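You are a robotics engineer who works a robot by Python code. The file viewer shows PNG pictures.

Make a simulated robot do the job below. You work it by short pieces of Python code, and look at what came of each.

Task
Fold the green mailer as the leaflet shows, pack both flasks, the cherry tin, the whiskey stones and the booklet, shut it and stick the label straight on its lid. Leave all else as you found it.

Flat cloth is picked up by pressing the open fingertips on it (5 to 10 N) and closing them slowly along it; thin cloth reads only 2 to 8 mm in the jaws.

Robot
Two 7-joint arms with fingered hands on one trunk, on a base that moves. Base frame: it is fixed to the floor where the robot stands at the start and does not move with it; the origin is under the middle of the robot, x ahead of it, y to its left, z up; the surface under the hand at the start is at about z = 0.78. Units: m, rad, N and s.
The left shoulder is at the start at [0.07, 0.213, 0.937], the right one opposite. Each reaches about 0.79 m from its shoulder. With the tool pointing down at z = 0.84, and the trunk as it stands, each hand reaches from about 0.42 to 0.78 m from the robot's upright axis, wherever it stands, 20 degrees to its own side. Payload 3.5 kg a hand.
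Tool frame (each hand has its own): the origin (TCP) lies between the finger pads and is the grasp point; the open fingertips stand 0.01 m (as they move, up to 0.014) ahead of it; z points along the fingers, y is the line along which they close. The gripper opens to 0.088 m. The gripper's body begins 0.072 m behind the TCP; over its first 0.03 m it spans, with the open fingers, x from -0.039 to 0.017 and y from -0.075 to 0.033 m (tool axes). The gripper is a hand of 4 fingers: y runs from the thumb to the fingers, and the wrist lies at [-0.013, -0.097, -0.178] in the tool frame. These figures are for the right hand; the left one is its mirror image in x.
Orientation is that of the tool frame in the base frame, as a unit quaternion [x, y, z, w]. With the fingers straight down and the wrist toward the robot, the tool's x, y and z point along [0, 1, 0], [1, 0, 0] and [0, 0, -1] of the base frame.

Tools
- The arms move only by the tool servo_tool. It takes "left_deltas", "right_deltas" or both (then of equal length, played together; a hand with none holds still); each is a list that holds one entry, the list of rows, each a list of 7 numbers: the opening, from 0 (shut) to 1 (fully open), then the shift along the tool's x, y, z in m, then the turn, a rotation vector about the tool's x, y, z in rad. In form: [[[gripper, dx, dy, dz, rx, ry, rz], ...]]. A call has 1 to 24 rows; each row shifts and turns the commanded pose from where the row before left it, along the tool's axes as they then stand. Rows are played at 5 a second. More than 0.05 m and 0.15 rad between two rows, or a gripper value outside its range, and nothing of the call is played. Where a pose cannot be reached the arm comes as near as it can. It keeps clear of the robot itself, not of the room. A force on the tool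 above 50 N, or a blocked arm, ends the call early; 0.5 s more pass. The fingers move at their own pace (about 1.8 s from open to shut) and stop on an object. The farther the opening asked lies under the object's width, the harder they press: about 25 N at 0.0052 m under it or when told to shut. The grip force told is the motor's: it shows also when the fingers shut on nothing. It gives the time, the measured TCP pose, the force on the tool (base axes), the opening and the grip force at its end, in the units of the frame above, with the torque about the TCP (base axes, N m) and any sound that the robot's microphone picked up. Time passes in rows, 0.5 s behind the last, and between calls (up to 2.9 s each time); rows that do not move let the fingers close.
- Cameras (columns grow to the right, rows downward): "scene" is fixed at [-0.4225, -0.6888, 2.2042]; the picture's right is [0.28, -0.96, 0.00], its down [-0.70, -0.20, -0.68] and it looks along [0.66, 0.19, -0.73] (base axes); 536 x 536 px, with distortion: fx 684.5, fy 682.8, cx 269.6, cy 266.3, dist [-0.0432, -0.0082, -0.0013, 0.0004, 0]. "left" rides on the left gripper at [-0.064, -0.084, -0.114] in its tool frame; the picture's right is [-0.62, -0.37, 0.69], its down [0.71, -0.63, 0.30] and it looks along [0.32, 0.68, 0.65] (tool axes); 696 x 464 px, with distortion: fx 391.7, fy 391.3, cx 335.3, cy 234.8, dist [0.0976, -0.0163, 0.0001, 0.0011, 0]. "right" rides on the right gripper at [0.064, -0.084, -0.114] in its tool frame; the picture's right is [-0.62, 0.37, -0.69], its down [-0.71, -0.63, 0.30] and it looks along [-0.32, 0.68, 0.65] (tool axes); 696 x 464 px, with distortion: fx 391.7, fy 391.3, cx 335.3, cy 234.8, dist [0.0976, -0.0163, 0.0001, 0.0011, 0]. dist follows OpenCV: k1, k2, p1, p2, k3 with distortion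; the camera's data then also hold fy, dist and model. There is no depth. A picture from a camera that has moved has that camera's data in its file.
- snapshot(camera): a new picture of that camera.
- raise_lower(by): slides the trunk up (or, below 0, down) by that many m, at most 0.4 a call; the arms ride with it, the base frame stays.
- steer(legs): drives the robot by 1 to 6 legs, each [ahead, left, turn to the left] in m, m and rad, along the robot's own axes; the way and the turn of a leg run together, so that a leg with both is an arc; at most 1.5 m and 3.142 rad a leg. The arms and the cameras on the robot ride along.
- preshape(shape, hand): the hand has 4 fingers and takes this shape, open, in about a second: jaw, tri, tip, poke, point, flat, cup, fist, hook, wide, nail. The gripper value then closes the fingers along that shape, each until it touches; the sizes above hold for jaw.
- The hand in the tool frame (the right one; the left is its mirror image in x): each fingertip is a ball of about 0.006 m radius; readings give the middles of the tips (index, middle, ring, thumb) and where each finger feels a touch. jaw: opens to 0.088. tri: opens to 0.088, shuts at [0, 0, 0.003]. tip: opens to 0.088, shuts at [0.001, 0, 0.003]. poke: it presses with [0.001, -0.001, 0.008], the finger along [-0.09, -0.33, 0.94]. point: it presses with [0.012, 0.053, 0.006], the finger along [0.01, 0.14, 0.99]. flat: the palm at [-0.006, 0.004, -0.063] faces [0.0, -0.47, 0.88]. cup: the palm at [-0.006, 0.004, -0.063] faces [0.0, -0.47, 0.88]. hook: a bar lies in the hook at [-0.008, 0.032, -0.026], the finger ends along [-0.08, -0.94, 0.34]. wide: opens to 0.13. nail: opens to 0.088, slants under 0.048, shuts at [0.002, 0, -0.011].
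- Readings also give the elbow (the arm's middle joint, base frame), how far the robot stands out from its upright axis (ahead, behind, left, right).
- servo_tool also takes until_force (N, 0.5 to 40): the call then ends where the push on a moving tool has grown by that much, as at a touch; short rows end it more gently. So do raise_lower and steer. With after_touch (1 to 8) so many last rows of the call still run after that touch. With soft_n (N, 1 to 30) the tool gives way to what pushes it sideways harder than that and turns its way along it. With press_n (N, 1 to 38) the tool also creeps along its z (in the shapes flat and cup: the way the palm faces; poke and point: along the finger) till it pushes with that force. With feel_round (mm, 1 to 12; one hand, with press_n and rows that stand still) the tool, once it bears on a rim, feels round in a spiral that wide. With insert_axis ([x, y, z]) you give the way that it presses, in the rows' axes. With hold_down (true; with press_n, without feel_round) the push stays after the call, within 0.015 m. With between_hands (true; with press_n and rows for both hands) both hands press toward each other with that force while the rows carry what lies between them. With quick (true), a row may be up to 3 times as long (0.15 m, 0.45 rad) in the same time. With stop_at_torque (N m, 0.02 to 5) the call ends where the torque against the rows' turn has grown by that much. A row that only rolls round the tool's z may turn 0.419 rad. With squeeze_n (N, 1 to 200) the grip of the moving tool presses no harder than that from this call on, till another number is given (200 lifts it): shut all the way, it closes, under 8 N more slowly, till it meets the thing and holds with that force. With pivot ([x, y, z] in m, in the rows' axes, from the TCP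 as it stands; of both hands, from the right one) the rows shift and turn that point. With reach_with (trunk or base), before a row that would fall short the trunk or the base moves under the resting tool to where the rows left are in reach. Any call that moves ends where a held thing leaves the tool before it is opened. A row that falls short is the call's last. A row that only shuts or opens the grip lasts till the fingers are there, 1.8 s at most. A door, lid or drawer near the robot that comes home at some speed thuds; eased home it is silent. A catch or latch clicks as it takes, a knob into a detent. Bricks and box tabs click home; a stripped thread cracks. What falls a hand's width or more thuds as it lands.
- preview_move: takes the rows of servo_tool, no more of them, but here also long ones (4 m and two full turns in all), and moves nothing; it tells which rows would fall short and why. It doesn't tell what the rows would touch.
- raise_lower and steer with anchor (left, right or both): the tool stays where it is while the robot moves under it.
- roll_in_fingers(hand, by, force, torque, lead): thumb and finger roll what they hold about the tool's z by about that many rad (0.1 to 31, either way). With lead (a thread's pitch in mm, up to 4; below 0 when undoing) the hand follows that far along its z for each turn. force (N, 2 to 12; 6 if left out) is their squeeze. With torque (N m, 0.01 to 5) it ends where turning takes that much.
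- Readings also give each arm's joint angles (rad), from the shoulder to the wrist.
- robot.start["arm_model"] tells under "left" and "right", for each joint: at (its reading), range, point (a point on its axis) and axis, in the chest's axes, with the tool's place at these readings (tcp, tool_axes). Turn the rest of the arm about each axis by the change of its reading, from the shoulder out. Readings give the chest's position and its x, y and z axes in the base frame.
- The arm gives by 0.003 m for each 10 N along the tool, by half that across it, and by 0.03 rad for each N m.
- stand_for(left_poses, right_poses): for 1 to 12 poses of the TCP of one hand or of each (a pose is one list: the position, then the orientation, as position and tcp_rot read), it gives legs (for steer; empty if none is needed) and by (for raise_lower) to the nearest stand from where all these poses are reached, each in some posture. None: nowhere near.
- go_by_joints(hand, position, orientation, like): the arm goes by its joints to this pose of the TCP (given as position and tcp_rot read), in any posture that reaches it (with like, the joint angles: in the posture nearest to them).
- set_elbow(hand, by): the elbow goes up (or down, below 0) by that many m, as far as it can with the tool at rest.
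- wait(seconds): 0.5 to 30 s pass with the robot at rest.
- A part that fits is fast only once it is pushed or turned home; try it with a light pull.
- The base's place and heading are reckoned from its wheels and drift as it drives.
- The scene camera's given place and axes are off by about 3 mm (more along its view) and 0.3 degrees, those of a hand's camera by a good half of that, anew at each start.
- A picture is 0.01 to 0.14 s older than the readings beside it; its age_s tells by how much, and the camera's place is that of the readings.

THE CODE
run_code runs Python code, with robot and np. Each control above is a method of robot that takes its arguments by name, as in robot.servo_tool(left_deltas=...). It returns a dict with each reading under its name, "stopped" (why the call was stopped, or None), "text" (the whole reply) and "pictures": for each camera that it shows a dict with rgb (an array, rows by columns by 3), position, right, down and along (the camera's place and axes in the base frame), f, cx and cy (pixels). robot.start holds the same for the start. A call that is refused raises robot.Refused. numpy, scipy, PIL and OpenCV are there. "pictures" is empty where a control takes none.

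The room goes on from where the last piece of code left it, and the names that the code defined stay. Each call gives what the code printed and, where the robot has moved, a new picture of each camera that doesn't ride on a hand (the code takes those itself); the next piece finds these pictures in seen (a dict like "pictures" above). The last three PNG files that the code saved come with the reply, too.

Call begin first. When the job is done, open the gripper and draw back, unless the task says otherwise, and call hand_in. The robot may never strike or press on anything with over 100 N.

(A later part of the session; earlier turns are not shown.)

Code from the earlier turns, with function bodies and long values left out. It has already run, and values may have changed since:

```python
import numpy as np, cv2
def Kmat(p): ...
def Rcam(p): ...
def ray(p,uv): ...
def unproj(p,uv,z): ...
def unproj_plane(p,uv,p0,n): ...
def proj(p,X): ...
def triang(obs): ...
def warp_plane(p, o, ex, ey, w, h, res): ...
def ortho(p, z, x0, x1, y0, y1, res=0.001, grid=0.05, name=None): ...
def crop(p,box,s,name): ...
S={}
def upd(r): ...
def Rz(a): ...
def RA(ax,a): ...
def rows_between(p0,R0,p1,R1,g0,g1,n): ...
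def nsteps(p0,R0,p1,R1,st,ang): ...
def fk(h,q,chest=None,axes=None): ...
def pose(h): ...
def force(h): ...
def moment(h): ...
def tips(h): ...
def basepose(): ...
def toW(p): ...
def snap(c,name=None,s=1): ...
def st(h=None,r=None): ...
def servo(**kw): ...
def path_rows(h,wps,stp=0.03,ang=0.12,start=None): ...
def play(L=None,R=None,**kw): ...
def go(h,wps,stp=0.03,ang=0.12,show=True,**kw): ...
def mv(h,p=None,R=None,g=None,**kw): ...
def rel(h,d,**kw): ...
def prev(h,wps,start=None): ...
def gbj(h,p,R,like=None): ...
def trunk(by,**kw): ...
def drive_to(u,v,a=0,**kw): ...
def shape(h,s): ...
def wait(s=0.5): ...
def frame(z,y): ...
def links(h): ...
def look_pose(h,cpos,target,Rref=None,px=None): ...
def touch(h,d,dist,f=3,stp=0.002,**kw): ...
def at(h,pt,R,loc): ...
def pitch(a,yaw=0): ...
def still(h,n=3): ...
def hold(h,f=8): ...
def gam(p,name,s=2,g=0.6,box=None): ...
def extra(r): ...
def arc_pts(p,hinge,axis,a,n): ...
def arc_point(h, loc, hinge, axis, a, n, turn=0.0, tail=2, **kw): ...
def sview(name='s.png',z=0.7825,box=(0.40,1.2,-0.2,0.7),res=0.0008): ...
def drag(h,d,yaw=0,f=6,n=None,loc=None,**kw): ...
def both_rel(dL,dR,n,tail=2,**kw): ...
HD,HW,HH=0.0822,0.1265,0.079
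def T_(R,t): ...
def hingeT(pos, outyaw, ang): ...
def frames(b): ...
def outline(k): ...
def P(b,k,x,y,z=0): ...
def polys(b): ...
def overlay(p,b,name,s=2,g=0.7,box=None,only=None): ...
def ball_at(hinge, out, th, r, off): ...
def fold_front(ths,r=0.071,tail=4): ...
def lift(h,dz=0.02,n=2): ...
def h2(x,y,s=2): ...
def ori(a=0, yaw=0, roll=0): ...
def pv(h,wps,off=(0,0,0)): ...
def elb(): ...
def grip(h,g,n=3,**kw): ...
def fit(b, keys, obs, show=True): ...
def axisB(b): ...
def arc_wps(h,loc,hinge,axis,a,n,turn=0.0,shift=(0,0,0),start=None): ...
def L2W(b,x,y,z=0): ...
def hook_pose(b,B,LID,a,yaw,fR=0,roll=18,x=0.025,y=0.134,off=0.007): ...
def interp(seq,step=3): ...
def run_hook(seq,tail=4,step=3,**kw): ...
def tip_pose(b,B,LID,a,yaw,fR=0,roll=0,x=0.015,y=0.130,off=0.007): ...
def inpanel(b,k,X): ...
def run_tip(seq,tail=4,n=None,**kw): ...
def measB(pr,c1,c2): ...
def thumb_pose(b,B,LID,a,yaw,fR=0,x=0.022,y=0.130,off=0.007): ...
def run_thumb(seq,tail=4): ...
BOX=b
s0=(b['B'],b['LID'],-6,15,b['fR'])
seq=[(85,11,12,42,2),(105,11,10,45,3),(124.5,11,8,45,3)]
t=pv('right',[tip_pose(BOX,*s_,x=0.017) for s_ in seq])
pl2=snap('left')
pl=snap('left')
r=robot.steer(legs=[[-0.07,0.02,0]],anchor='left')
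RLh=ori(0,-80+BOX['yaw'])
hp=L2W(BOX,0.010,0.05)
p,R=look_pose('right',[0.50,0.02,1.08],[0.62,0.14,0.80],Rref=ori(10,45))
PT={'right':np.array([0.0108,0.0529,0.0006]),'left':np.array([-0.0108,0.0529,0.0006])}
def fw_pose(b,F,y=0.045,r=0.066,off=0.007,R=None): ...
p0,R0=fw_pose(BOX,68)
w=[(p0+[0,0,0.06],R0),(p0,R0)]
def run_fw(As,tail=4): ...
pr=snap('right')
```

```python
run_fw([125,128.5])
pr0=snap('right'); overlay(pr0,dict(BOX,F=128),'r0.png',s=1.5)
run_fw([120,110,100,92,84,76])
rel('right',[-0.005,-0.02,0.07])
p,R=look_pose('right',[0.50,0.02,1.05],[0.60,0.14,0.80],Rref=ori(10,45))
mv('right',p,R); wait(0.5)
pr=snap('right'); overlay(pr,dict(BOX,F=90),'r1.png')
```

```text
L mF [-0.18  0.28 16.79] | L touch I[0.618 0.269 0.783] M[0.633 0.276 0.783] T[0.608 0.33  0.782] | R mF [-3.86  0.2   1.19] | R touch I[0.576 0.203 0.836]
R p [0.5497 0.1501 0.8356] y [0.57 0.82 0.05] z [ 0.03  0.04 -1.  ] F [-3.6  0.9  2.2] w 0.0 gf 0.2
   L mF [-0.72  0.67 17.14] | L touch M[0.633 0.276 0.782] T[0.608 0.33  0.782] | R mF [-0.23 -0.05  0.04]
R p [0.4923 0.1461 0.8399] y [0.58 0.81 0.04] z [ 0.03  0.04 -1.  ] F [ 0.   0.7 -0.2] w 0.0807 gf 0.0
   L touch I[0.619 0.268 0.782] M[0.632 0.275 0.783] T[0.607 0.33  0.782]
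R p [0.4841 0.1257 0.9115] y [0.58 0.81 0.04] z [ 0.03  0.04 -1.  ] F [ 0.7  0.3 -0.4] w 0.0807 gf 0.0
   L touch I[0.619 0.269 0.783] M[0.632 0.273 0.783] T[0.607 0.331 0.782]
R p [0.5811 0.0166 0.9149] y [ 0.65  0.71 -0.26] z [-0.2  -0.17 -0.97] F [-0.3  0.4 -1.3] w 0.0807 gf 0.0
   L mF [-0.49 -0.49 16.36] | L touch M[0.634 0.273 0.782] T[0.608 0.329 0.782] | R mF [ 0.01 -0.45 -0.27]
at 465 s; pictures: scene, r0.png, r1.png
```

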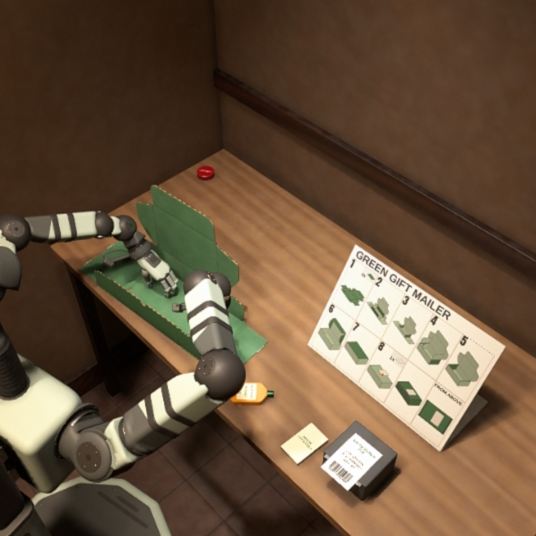

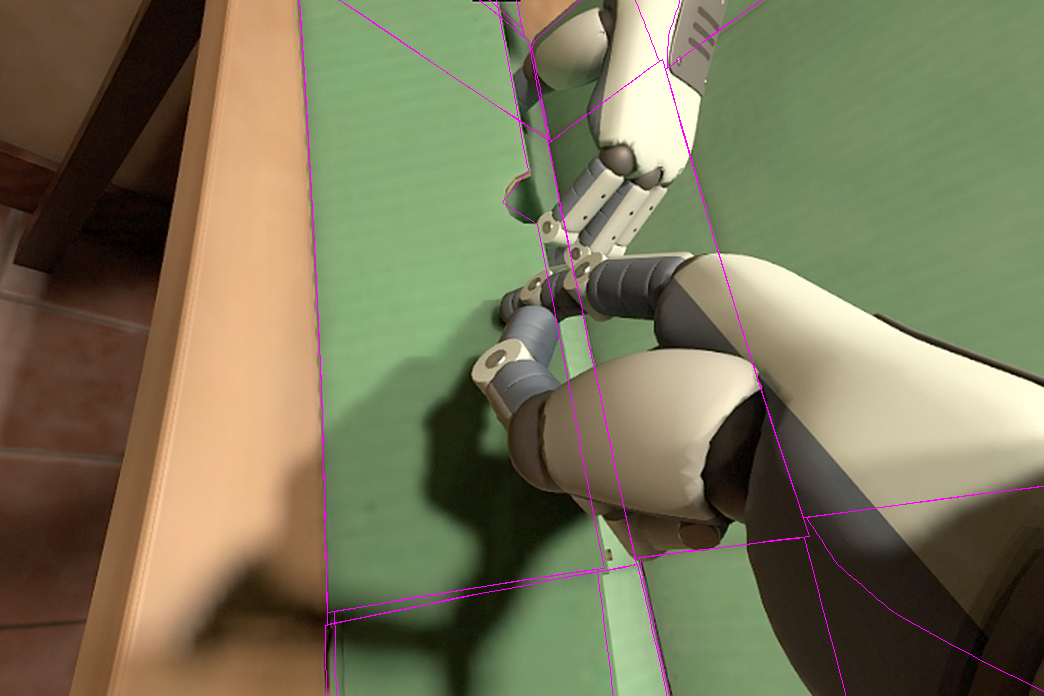

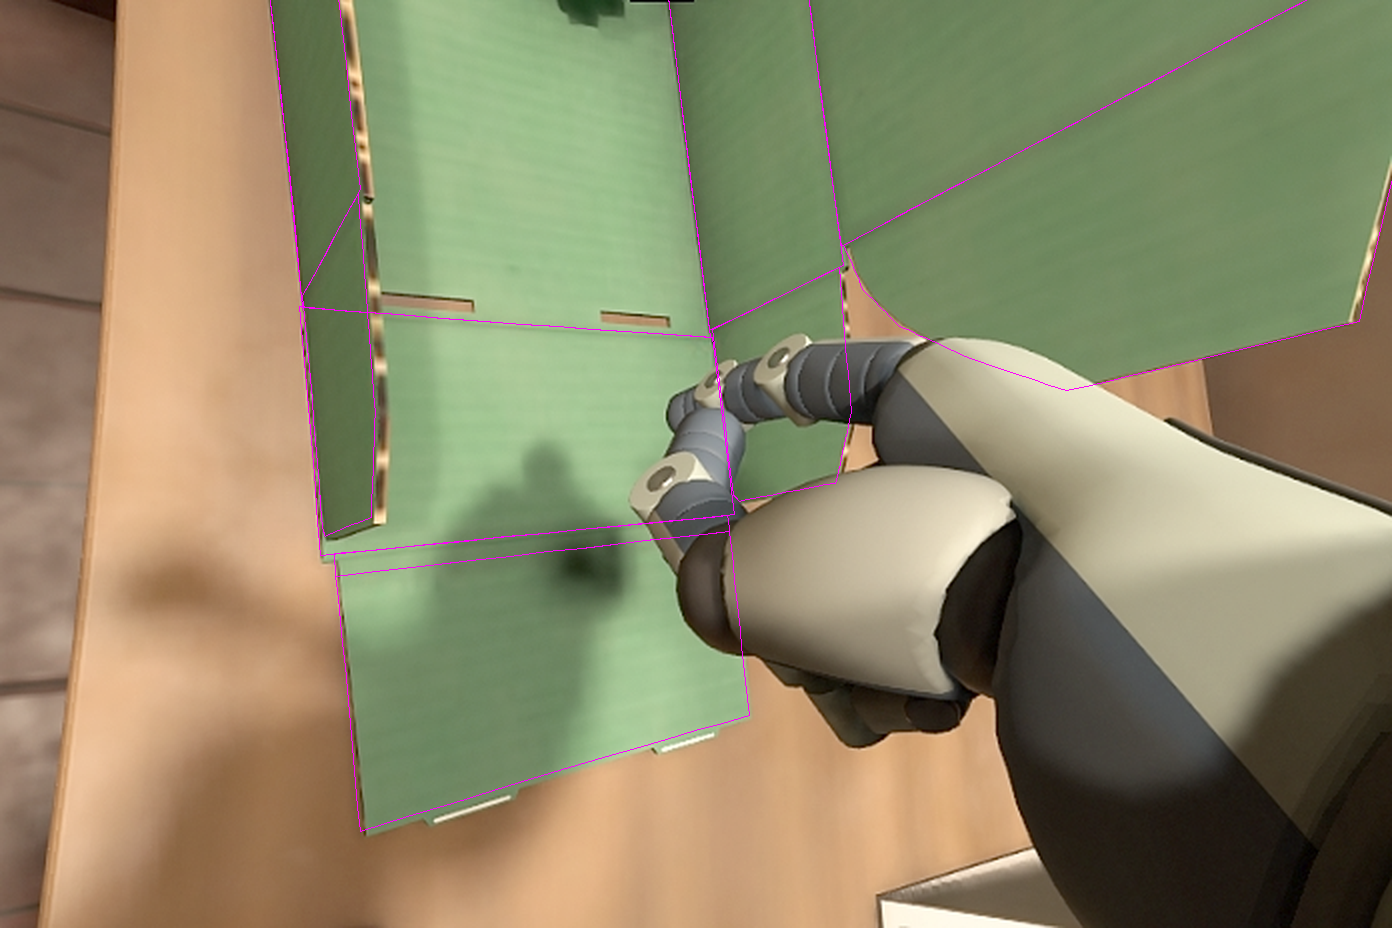

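```python
BOX.update(F=91)
SG={'eFL':1,'eBR':1,'eFR':-1,'eBL':-1}
def ear_pose(h,b,k,phi,r,hd,ht=0.022,off=0.007,a=2):
    R=ori(a,hd+b['yaw']); return at(h,P(dict(b,**{k:phi}),k,r,SG[k]*ht,-off),R,PT[h]),R
def lin(seq,step=7):
    out=[]
    for a,b_ in zip(seq[:-1],seq[1:]):
        n=int(np.ceil(abs(b_[0]-a[0])/step)) or 1
        for i in range(n): out.append(np.array(a)+(np.array(b_)-np.array(a))*(i+1)/n)
    return out
def run_ear(h,k,seq,tail=4,step=6,**kw):
    wps=[ear_pose(h,BOX,k,*s_,**kw)+(None,) for s_ in lin(seq,step)]
    r=play(**{h[0].upper():path_rows(h,wps)+still(h,tail)}); st(h)
seq=[(-14,0.060,40),(60,0.052,55),(90,0.056,65),(122,0.066,75)]
p0,R0=ear_pose('right',BOX,'eFR',*seq[0])
print(pv('right',[(p0+[0,0,0.10],R0)]+[ear_pose('right',BOX,'eFR',*s_) for s_ in seq]))
go('right',[(p0+[0,0,0.11],R0)]); go('right',[(p0,R0)],stp=0.02); go('right',[(p0,R0)])
run_ear('right','eFR',seq[:3]); 
pr0=snap('right'); overlay(pr0,dict(BOX,eFR=90),'r0.png',s=1.5)
run_ear('right','eFR',seq[2:])
pr=snap('right'); overlay(pr,dict(BOX,eFR=122),'r1.png',s=1.5)
```

```text
every row is in reach
   L touch I[0.618 0.27  0.782] M[0.631 0.274 0.783] T[0.608 0.317 0.783]
R p [0.4963 0.0135 0.916 ] y [0.7  0.71 0.04] z [ 0.03  0.03 -1.  ] F [0.8 0.6 0.4] w 0.0807 gf 0.2
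   L touch I[0.619 0.267 0.784] M[0.633 0.274 0.784] T[0.605 0.332 0.783]
R p [0.499  0.0159 0.8022] y [0.7  0.71 0.04] z [ 0.03  0.03 -1.  ] F [-0.4 -0.1  0. ] w 0.0807 gf 0.2
   L touch I[0.619 0.271 0.783] M[0.633 0.276 0.784] T[0.607 0.329 0.784]
R p [0.4971 0.0147 0.8031] y [0.7  0.71 0.04] z [ 0.03  0.03 -1.  ] F [-0.1  0.2  0.2] w 0.0807 gf 0.0
   L mF [-0.27 -1.57 15.33] | L touch I[0.62  0.267 0.784] M[0.634 0.273 0.784] T[0.607 0.331 0.784] | R mF [-0.38 -0.73 -0.17] | R touch I[0.597 0.123 0.805]
R p [0.5921 0.0631 0.8024] y [0.34 0.94 0.04] z [ 0.01  0.03 -1.  ] F [-0.  -1.9 -0.6] w 0.0 gf 0.1
   L mF [-0.09  1.12 16.58] | L touch I[0.619 0.268 0.782] M[0.632 0.274 0.783] T[0.608 0.326 0.783] | R mF [ 0.3  -0.63  0.1 ] | R touch I[0.596 0.157 0.803]
R p [0.6016 0.0976 0.8025] y [0.16 0.99 0.03] z [ 0.01  0.03 -1.  ] F [-0.6 -1.4 -0.5] w 0.0 gf 0.1
at 478 s; pictures: scene, r0.png, r1.png
```

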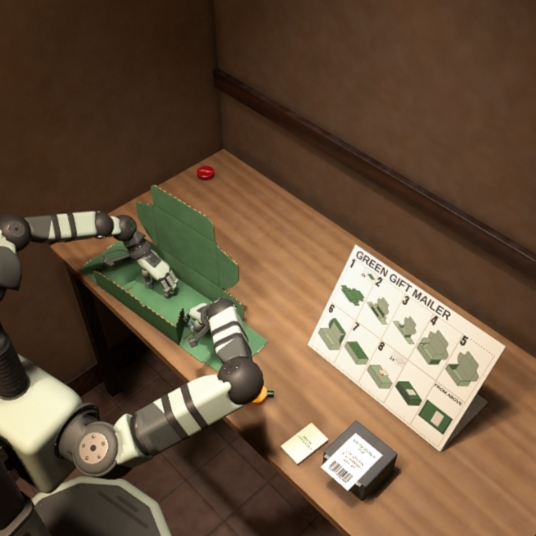

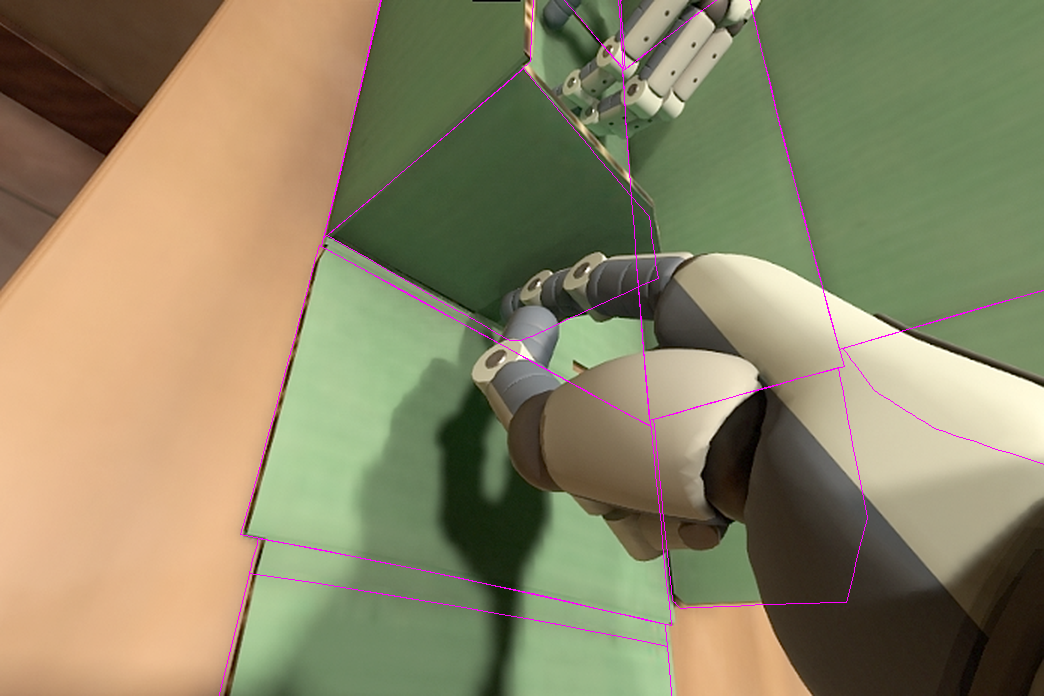

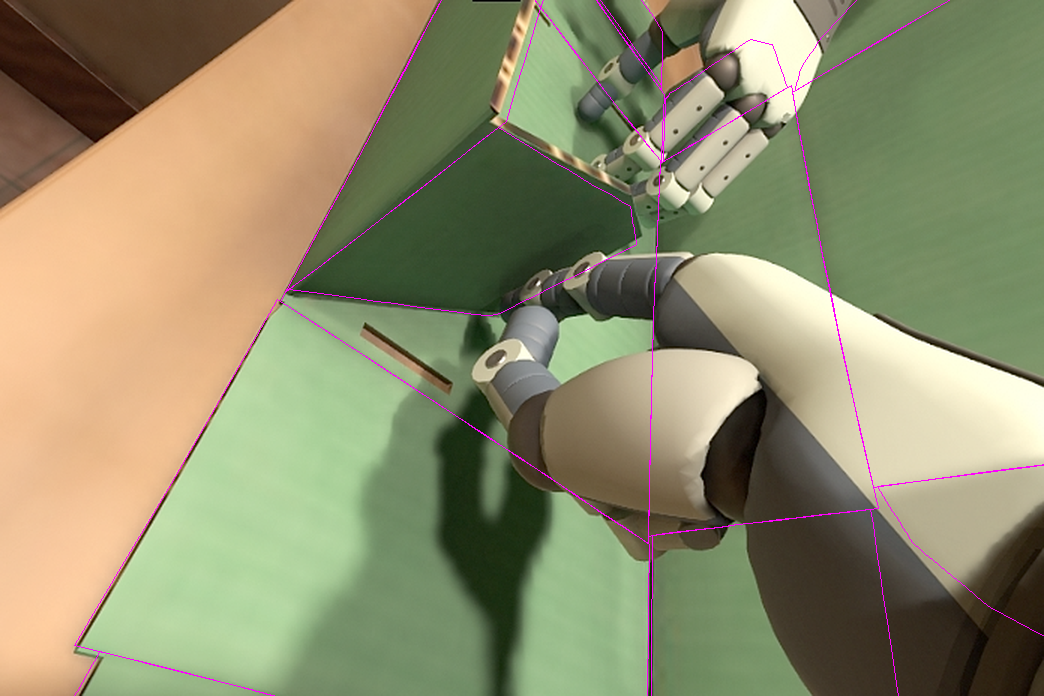

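```python
run_ear('right','eFR',[(122,0.066,75),(70,0.064,65)])
pr=snap('right'); overlay(pr,dict(BOX,eFR=90,F=90),'r1.png',s=2)
```

```text
L mF [ 0.75 -3.15 16.08] | L touch I[0.619 0.265 0.783] M[0.633 0.273 0.782] T[0.608 0.327 0.782] | R mF [ 0.01 -0.12  0.2 ]
R p [0.5944 0.0425 0.8009] y [0.33 0.94 0.04] z [ 0.01  0.04 -1.  ] F [ 0.1  0.2 -0.1] w 0.0 gf 0.1
at 481 s; pictures: scene, r1.png
```

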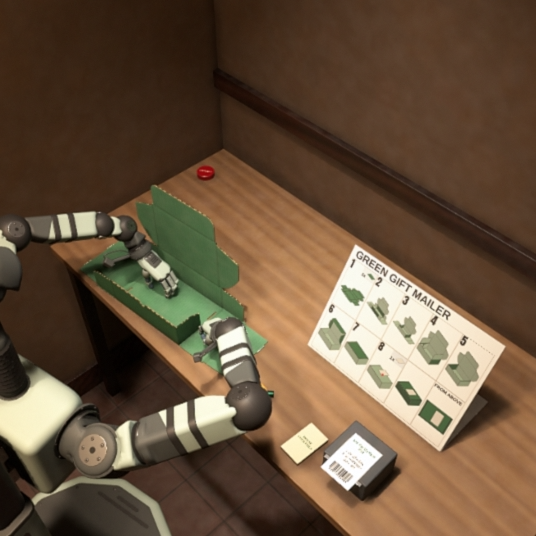

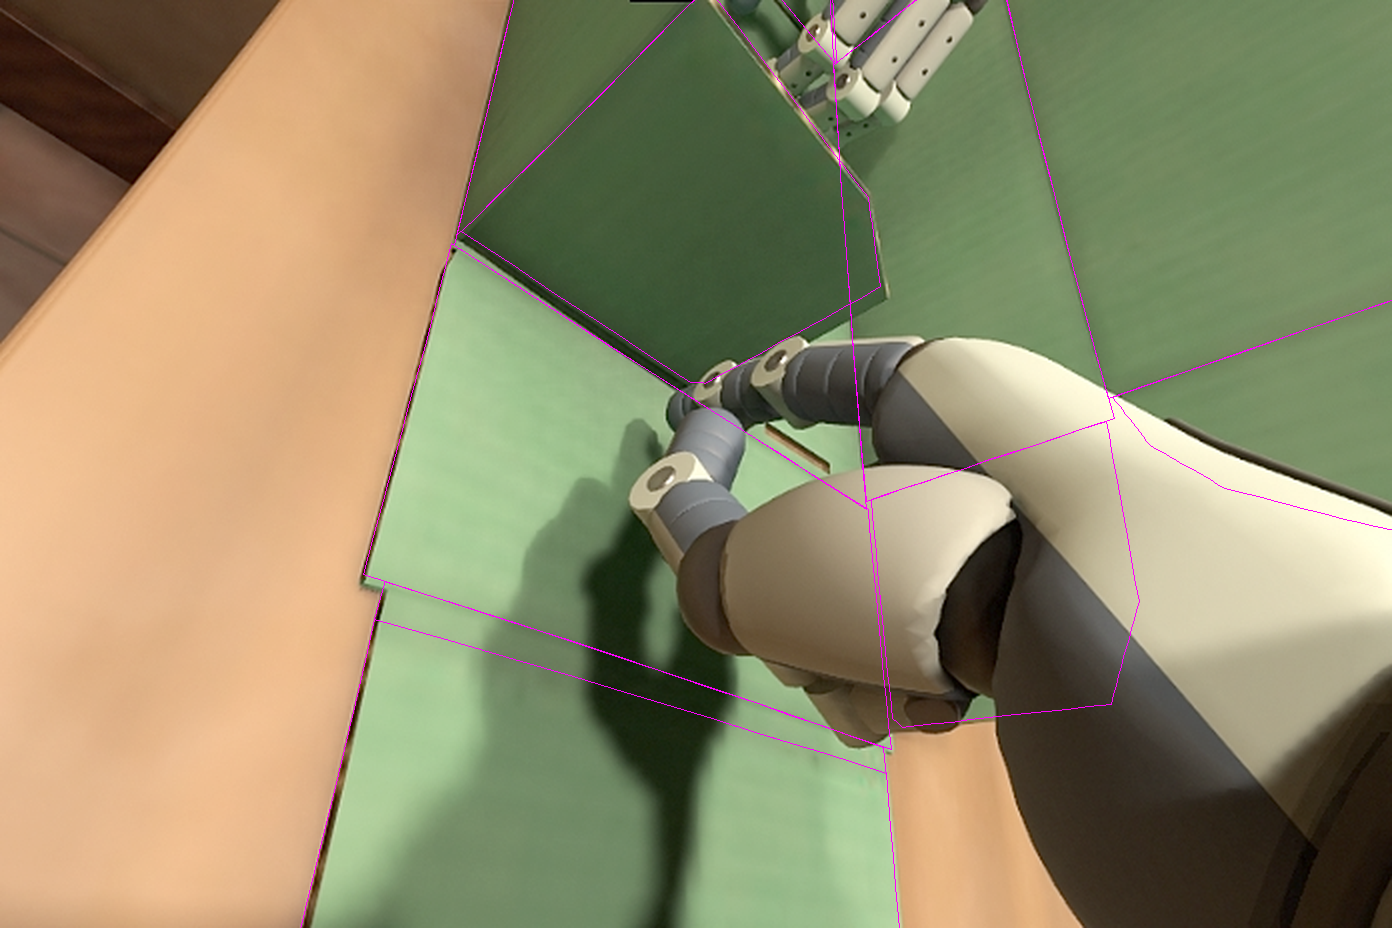

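```python
run_ear('right','eFR',[(70,0.056,65),(95,0.056,68),(127,0.067,75)],tail=2)
run_ear('right','eFR',[(127,0.067,75),(70,0.064,65)])
pr=snap('right'); overlay(pr,dict(BOX,eFR=94,F=90),'r1.png',s=1.5)
seq=[(-14,0.066,112),(45,0.058,100),(90,0.056,78),(127,0.067,55)]
p0,R0=ear_pose('right',BOX,'eBR',*seq[0])
wp=[(p0+[-0.08,-0.05,0.04],R0),(p0+[0,-0.04,0.0],R0)]+[ear_pose('right',BOX,'eBR',*s_) for s_ in seq]
for off in [0,0.05,0.1]: print(off,pv('right',wp,(off,0,0)))
print(p0+R0.apply([-0.013,-0.097,-0.178]), wp[1][0]+R0.apply([-0.013,-0.097,-0.178]))
```

```text
L mF [-0.05 -2.19 17.2 ] | L touch I[0.618 0.265 0.783] M[0.632 0.27  0.783] T[0.607 0.329 0.782] | R mF [ 0.55 -0.27  0.43] | R touch I[0.594 0.163 0.807]
R p [0.5985 0.1054 0.8036] y [0.17 0.98 0.03] z [ 0.01  0.03 -1.  ] F [0.6 0.1 0.6] w 0.0807 gf 0.1
   L mF [ 0.37 -1.99 17.11] | L touch I[0.619 0.267 0.782] M[0.632 0.272 0.782] T[0.607 0.328 0.782] | R mF [ 0.04 -0.06  0.08]
R p [0.5975 0.0378 0.8006] y [0.33 0.94 0.03] z [ 0.01  0.03 -1.  ] F [-0.7  0.6  1. ] w 0.0001 gf 0.0
0 right hand would fall short: row 2, 3, 4 (row 2: the arm is stretched; short by 0.047 m and 0.0 rad; another posture of the arm reaches the last pose; with reach_with the robot looks for a place from which the rows are in reach)
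0.05 every row is in reach
0.1 every row is in reach
[ 0.8281 -0.0539  0.9769] [ 0.8281 -0.0939  0.9769]
at 487 s; pictures: scene, r1.png
```

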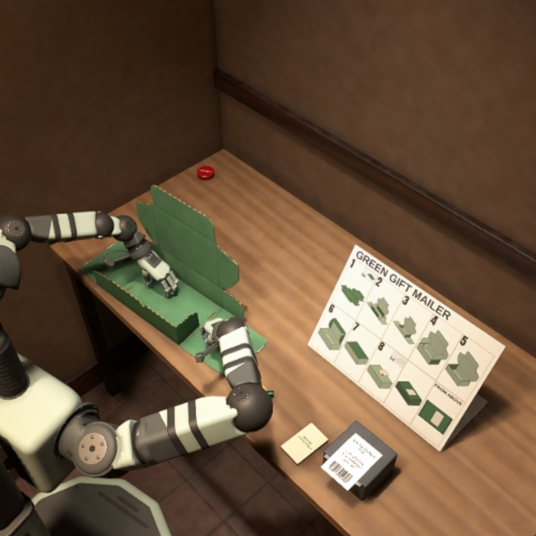

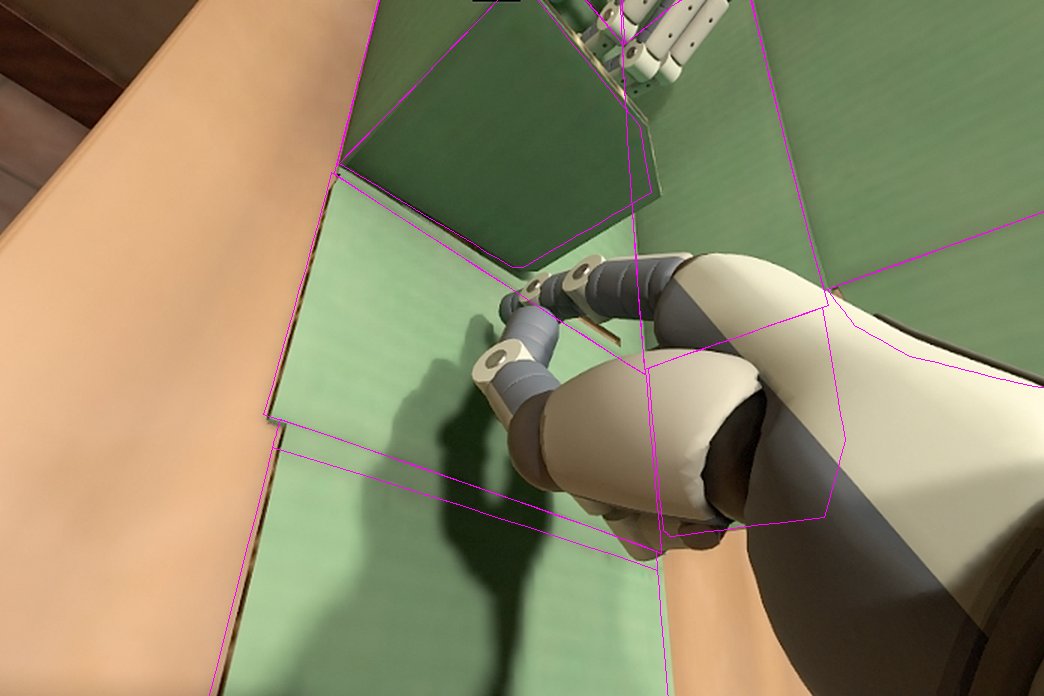

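```python
BOX.update(eFR=93,F=90.5,u=0.6135)
seq=[(-14,0.067,93),(45,0.060,90),(90,0.056,72),(127,0.067,52)]
p0,R0=ear_pose('right',BOX,'eBR',*seq[0])
wp=[(p0+[-0.09,-0.035,0.01],R0),(p0+[0,-0.035,0.005],R0),(p0,R0)]
print(wp[1][0]+R0.apply([-0.013,-0.097,-0.178]))
t=pv('right',wp+[ear_pose('right',BOX,'eBR',*s_) for s_ in seq]); print(t)
if not t.startswith('every'):
    r=robot.steer(legs=[[0.04,0,0]],anchor='both'); upd(r); extra(r); print(basepose()); elb(); hold('left',16)
    t=pv('right',wp+[ear_pose('right',BOX,'eBR',*s_) for s_ in seq]); print(t)
assert t.startswith('every')
go('right',wp,stp=0.015); go('right',wp[2:])
pr0=snap('right'); overlay(pr0,BOX,'r0.png',s=1.5)
run_ear('right','eBR',seq[:3])
pr=snap('right'); overlay(pr,dict(BOX,eBR=90),'r1.png',s=1.5)
```

```text
[ 0.7825 -0.1132  0.9819]
every row is in reach
   L touch I[0.619 0.27  0.781] M[0.634 0.275 0.782] T[0.607 0.329 0.781]
R p [0.7545 0.0258 0.8014] y [-0.14  0.99  0.04] z [-0.    0.04 -1.  ] F [ 0.5 -0.2 -0.1] w 0.0001 gf 0.1
   L touch I[0.62  0.269 0.782] M[0.633 0.274 0.781] T[0.607 0.329 0.781]
R p [0.7544 0.0207 0.8017] y [-0.15  0.99  0.03] z [-0.01  0.03 -1.  ] F [0.3 0.2 0.6] w 0.0001 gf 0.1
   L mF [-0.33 -1.13 16.08] | L touch I[0.618 0.268 0.785] M[0.633 0.273 0.785] T[0.608 0.329 0.783] | R mF [-0.05 -0.68  0.27] | R touch I[0.648 0.126 0.81 ]
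R p [0.6517 0.0673 0.8055] y [0.22 0.98 0.04] z [ 0.01  0.04 -1.  ] F [-0.2 -0.6  0.2] w 0.0001 gf 0.1
at 496 s; pictures: scene, r0.png, r1.png
```

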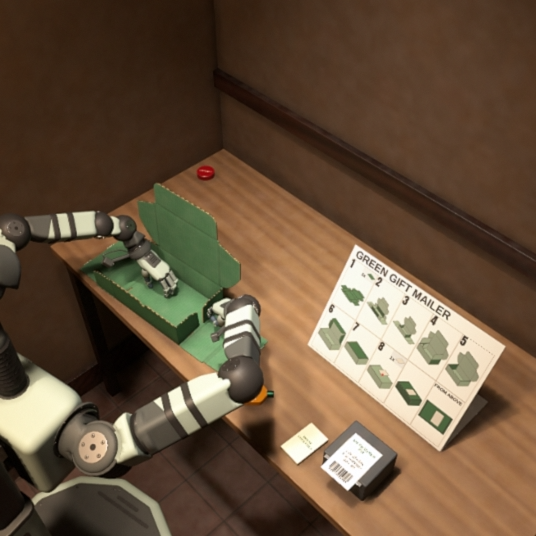

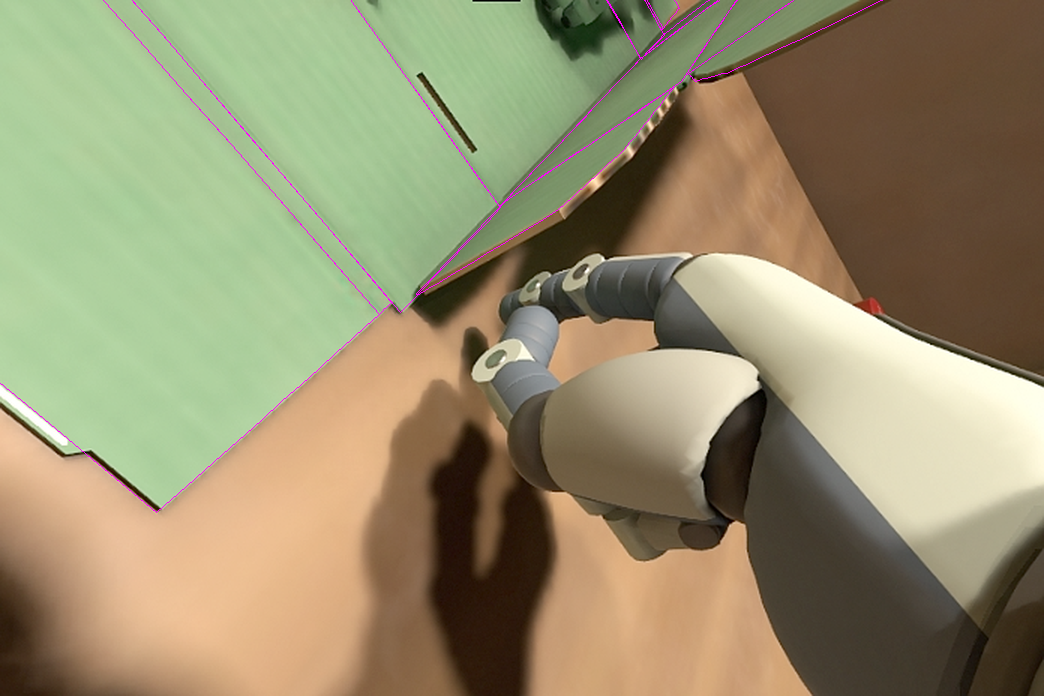

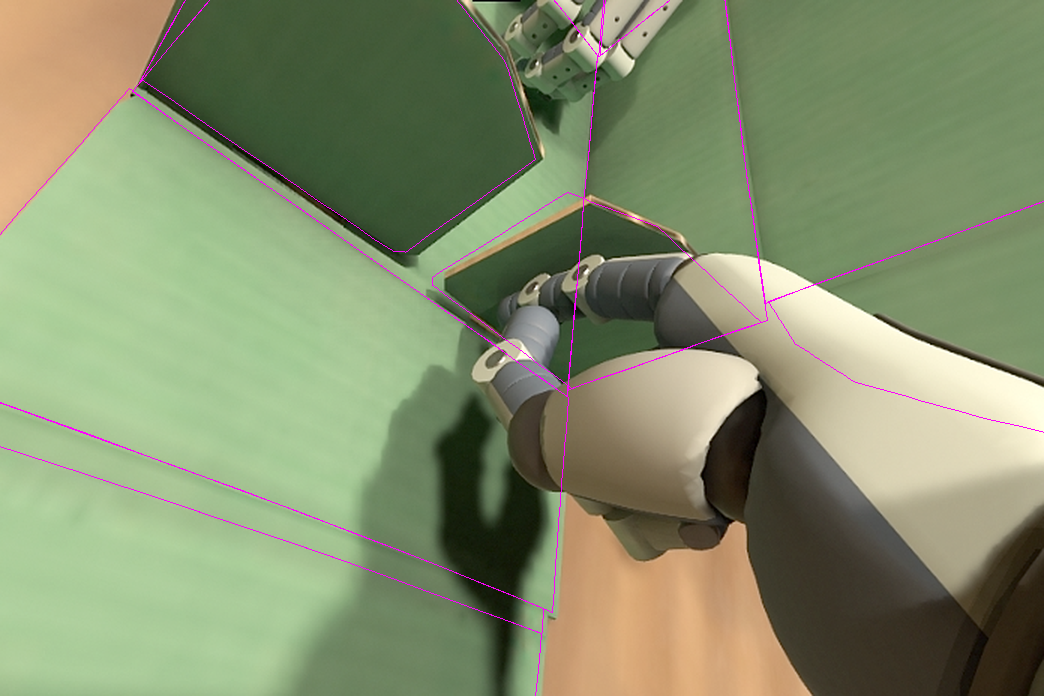

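```python
run_ear('right','eBR',[(90,0.056,72),(93,0.057,84),(128,0.067,85)],step=5)
pr0=snap('right'); overlay(pr0,dict(BOX,eBR=128),'r0.png',s=1.5)
run_ear('right','eBR',[(128,0.067,85),(95,0.069,84),(72,0.069,80)])
pr=snap('right'); overlay(pr,dict(BOX,eBR=94),'r1.png',s=2)
```

```text
L mF [-0.43 -1.17 16.46] | L touch I[0.618 0.267 0.783] M[0.633 0.274 0.783] T[0.608 0.328 0.783] | R mF [-0.23 -0.88 -0.09] | R touch I[0.648 0.172 0.801]
R p [0.657  0.1117 0.8041] y [0.   1.   0.03] z [ 0.    0.03 -1.  ] F [-0.1 -0.9  0.8] w 0.0001 gf 0.0
   L mF [ 0.53 -1.04 16.4 ] | L touch I[0.618 0.268 0.783] M[0.633 0.274 0.783] T[0.607 0.329 0.783] | R mF [-0.23 -0.03  0.09]
R p [0.6539 0.0461 0.8011] y [0.08 1.   0.03] z [ 0.    0.03 -1.  ] F [-0.4 -0.7 -0.1] w 0.0806 gf 0.0
at 502 s; pictures: scene, r0.png, r1.png
```

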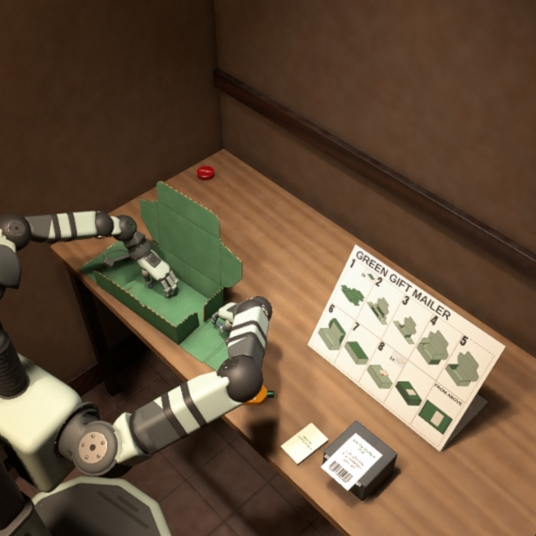

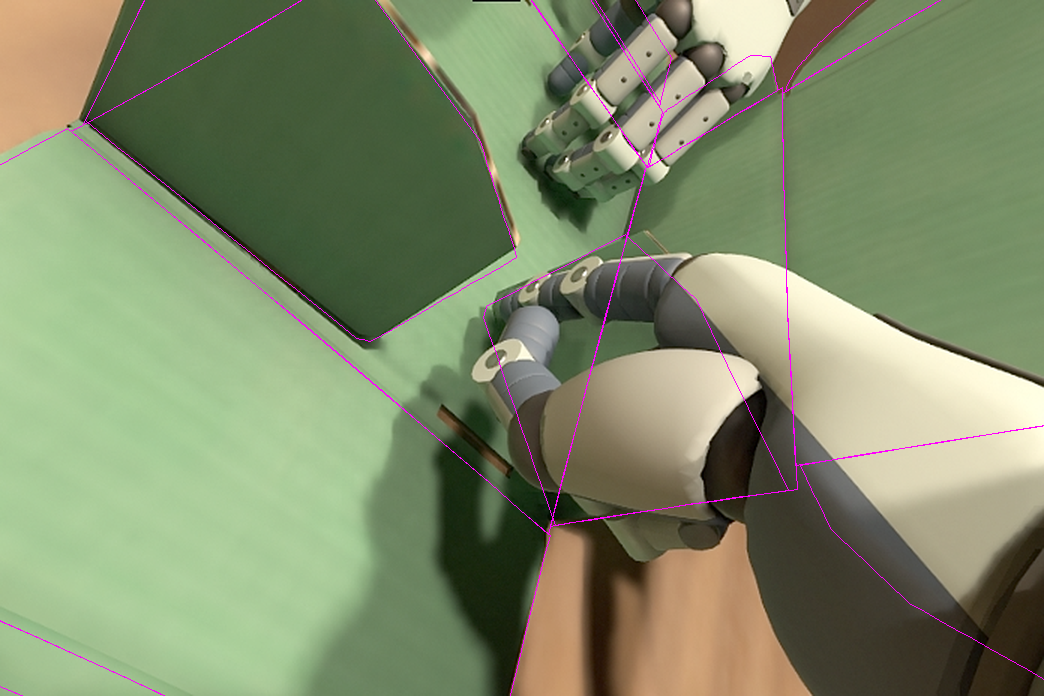

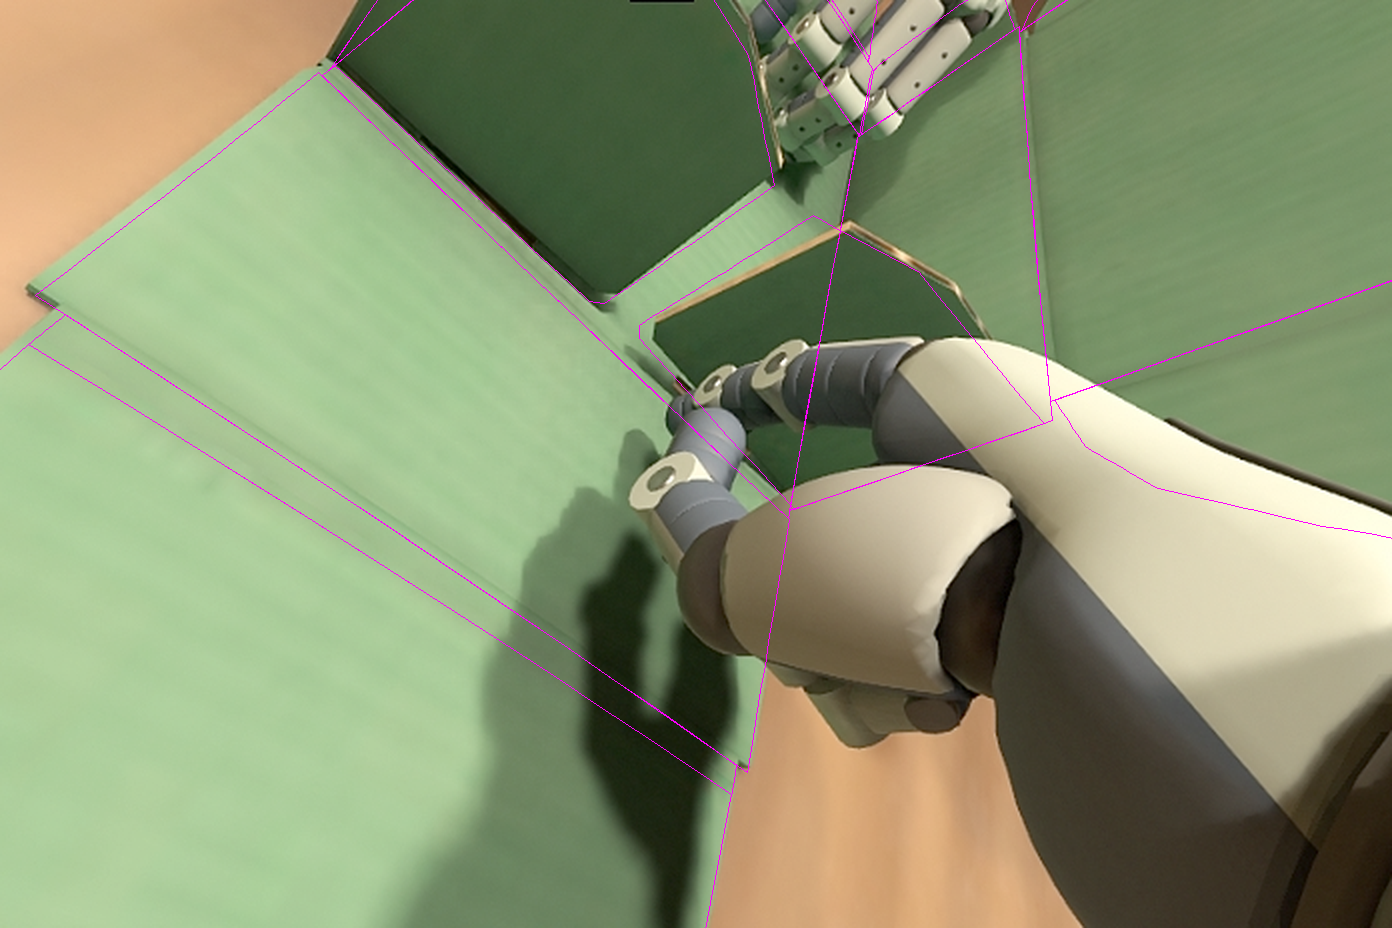

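```python
BOX.update(B=85,eBR=95,F=89.5,eFR=94)
R0=ori(-3,65); q=L2W(BOX,0.094,-0.262)
rel('right',[0,-0.03,0.01])
go('right',[(at('right',[q[0],q[1],0.81],R0,PT['right']),R0),(at('right',[q[0],q[1],0.797],R0,PT['right']),R0)],stp=0.02)
touch('right',[0,0,-1],0.02,1.5,0.001); print(tips('right')[0],q)
hold('left',3)
pL,RL_=pose('left'); pR,RR_=pose('right'); piv=pL.copy()
def rot_wps(p,R,piv,a,n): return [(piv+Rz(a*(i+1)/n).apply(p-piv),Rz(a*(i+1)/n)*R,None,1) for i in range(n)]
wR=rot_wps(pR,RR_,piv,-21,18); wL=rot_wps(pL,RL_,piv,-19,18)
print(pv('right',[a[:2] for a in wR]),pv('left',[a[:2] for a in wL]))
```

```text
L touch I[0.619 0.267 0.784] M[0.632 0.274 0.783] T[0.607 0.329 0.783]
R p [0.6539 0.0163 0.813 ] y [0.08 1.   0.03] z [ 0.    0.03 -1.  ] F [ 0.1 -0.3  0.4] w 0.0806 gf 0.2
   L touch I[0.619 0.268 0.784] M[0.631 0.275 0.783] T[0.607 0.329 0.783]
R p [ 0.7184 -0.057   0.7989] y [ 0.42  0.9  -0.05] z [-0.03 -0.04 -1.  ] F [ 0.6 -0.  -0.2] w 0.0806 gf 0.0
  STOPPED: stopped in row 15 (right hand): the force on the tool changed by as much as was asked; the commanded pose now lies on th
   L touch I[0.619 0.268 0.784] M[0.631 0.275 0.784] T[0.607 0.329 0.783] | R touch I[ 0.731 -0.004  0.779]
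R p [ 0.7186 -0.0571  0.7865] y [ 0.42  0.9  -0.05] z [-0.03 -0.04 -1.  ] F [0.8 0.1 1.3] w 0.0 gf 0.1
[ 0.7302 -0.0037  0.7835] [ 0.7317 -0.0032  0.782 ]
   L mF [ 1.04 -0.71  4.64] | L touch M[0.632 0.275 0.782] | R mF [-0.07 -0.04  1.49] | R touch I[ 0.731 -0.003  0.781]
L p [0.6175 0.2988 0.7926] y [ 0.27 -0.96  0.  ] z [ 0. -0. -1.] F [ 1.  -0.1  3.4] w 0.0435 gf 0.1
every row is in reach every row is in reach
at 510 s; pictures: scene
```

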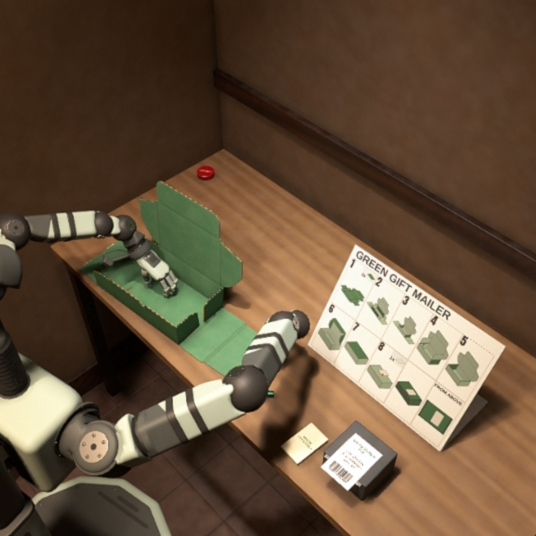

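```python
r=play(L=path_rows('left',wL)+still('left',2),R=path_rows('right',wR)+still('right',2),press_n=2.5); st(); elb()
hold('left',16)
rel('right',[0.005,0,0.06])
p,R=look_pose('right',[0.44,0.02,1.06],[0.56,0.10,0.79],Rref=ori(10,45)); t=pv('right',[(p,R)]); print(p,t)
mv('right',p,R); shape('right','nail'); grip('right',0.5)
b=dict(BOX,yaw=-13.6); c=piv+Rz(-19).apply(np.array([BOX['u'],BOX['v'],0])-piv); b.update(u=c[0],v=c[1])
pr=snap('right'); overlay(pr,b,'r1.png')
```

```text
L mF [-0.79 -0.38  2.44] | L touch I[0.607 0.27  0.782] T[0.617 0.332 0.783] | R mF [ 1.63 -0.41  3.61] | R touch I[ 0.617 -0.023  0.782]
L p [0.6177 0.2991 0.7923] y [-0.06 -1.    0.  ] z [ 0. -0. -1.] F [-0.8 -0.1  1.8] w 0.0445 gf 0.1
R p [ 0.5868 -0.0684  0.7877] y [ 0.72  0.69 -0.04] z [-0.03 -0.02 -1.  ] F [ 2.  -1.2  2.9] w 0.0805 gf 0.1
elbows [0.359 0.423 1.082] [ 0.365 -0.342  1.083]
   L mF [-0.65  0.46 13.21] | L touch I[0.608 0.27  0.782] M[0.623 0.271 0.783] T[0.617 0.331 0.782] | R mF [ 1.7  -0.4   3.02] | R touch I[ 0.614 -0.024  0.781]
L p [0.6174 0.2987 0.7921] y [-0.06 -1.    0.  ] z [ 0.01 -0.   -1.  ] F [-1.2  0.5 16. ] w 0.0442 gf 0.1
   L touch I[0.607 0.269 0.782] M[0.622 0.271 0.782] T[0.616 0.331 0.782]
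R p [ 0.5891 -0.0689  0.8457] y [ 0.72  0.69 -0.05] z [-0.04 -0.03 -1.  ] F [0.3 0.3 0.3] w 0.0805 gf 0.1
[ 0.5201 -0.0076  0.9297] every row is in reach
   L touch I[0.607 0.27  0.784] M[0.624 0.272 0.783] T[0.617 0.332 0.783]
R p [ 0.5189 -0.0083  0.9272] y [ 0.73  0.6  -0.33] z [-0.2  -0.28 -0.94] F [ 0.7  0.4 -0.1] w 0.0805 gf 0.1
   L touch I[0.608 0.27  0.783] M[0.623 0.271 0.783] T[0.617 0.331 0.783]
   L mF [-0.63 -0.08 16.11] | L touch I[0.609 0.27  0.783] M[0.623 0.272 0.783] T[0.617 0.331 0.783] | R mF [-0.01 -0.03  0.01]
R p [ 0.5191 -0.0088  0.927 ] y [ 0.73  0.6  -0.33] z [-0.2  -0.27 -0.94] F [-0.3  0.1 -0.4] w 0.044 gf 0.0
at 521 s; pictures: scene, r1.png
```

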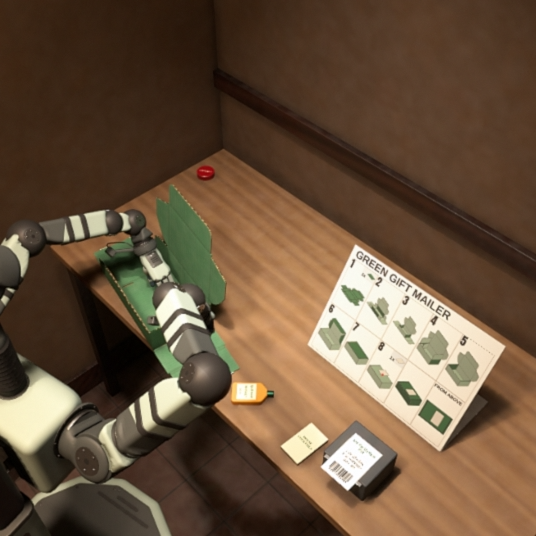

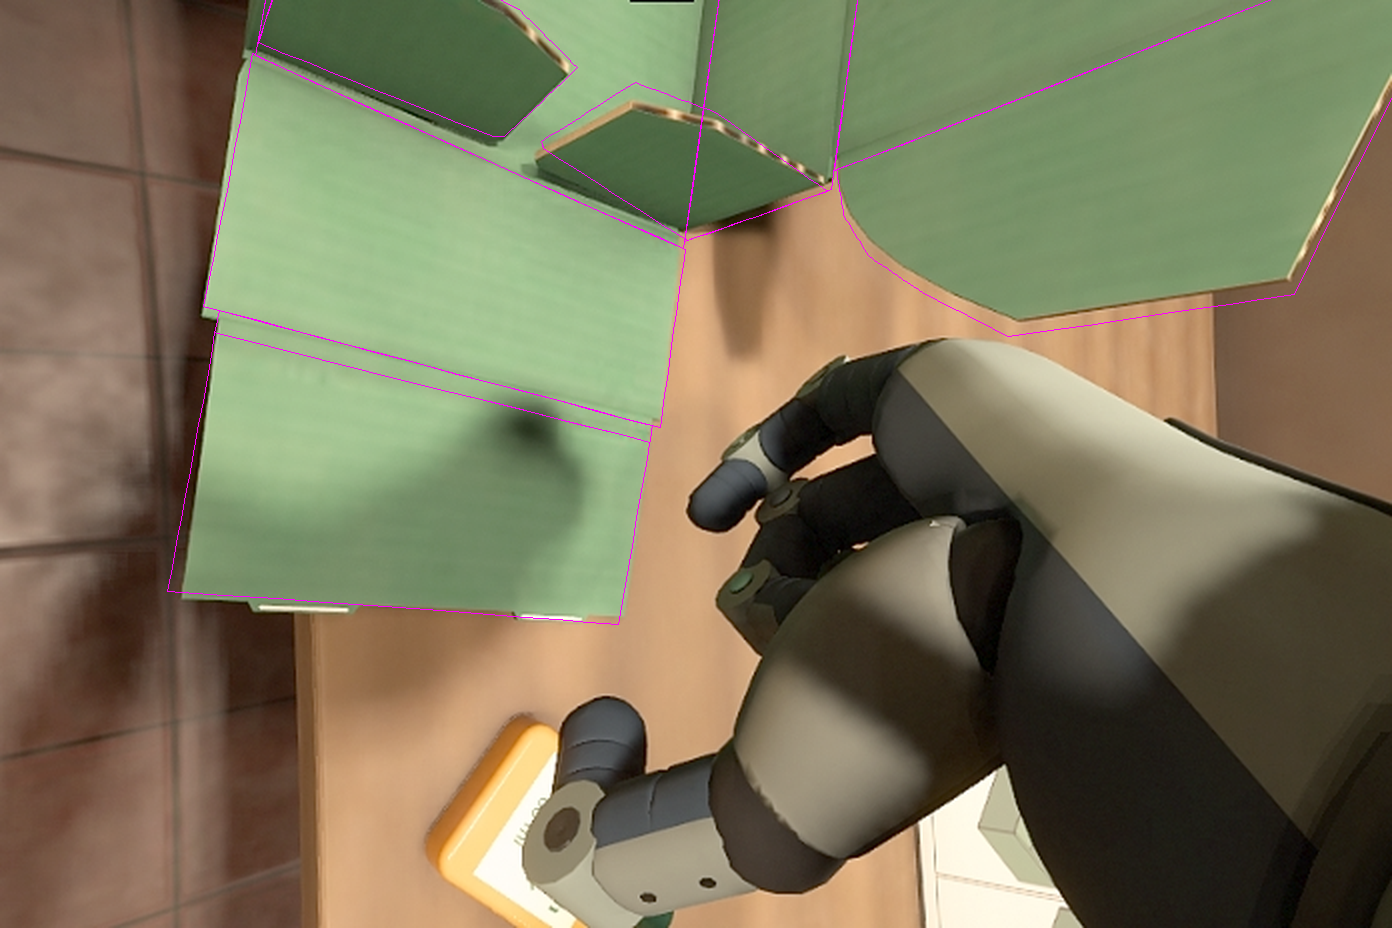

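```python
obs=[(pr,'SR',(0.0795,-0.083),h2(203,316)),(pr,'bR',(0.0765,-0.0765),h2(184,598)),(pr,'bR',(0.0765,0.0765),h2(620,618)),(pr,'SR',(0.0795,0.083),h2(661,420)),(pr,'base',(HD,-0.1235),h2(682,231)),
(pr,'eBR',(0.077,0.061),h2(632,104)),(pr,'eBR',(0.077,0.005),h2(537,155)),(pr,'eBR',(0,0.077),h2(828,180)),(pr,'eFR',(0.077,-0.061),h2(572,70)),(pr,'eFR',(0.074,-0.002),h2(494,146)),(pr,'fR',(0.07,0.068),h2(1017,320)),(pr,'fR',(0.07,0.129),h2(1291,280))]
BOX=fit(b,['u','v','yaw','B','eBR','eFR','F','LID'],obs)
overlay(pr,BOX,'r1.png')
print(P(BOX,'bR',0.0765,-0.0765),P(BOX,'base',-HD,-HW))
```

```text
{'u': 0.5924, 'v': 0.2546, 'yaw': -11.8124, 'B': 83.8824, 'eBR': 88.8814, 'eFR': 90.1806, 'F': 86.9964, 'LID': 1.8783} res [ 1.8 -1.4 -1.3 -0.   3.3 -0.2  0.8  0.2  0.3  1.   0.5 -1.  -0.5  1.2 -0.1  0.8 -1.9  0.6 -1.8 -1.3 -2.5  2.3  2.3 -1.4]
[ 0.4583 -0.0131  0.782 ] [0.4861 0.1476 0.782 ]
at 521 s; pictures: r1.png
```

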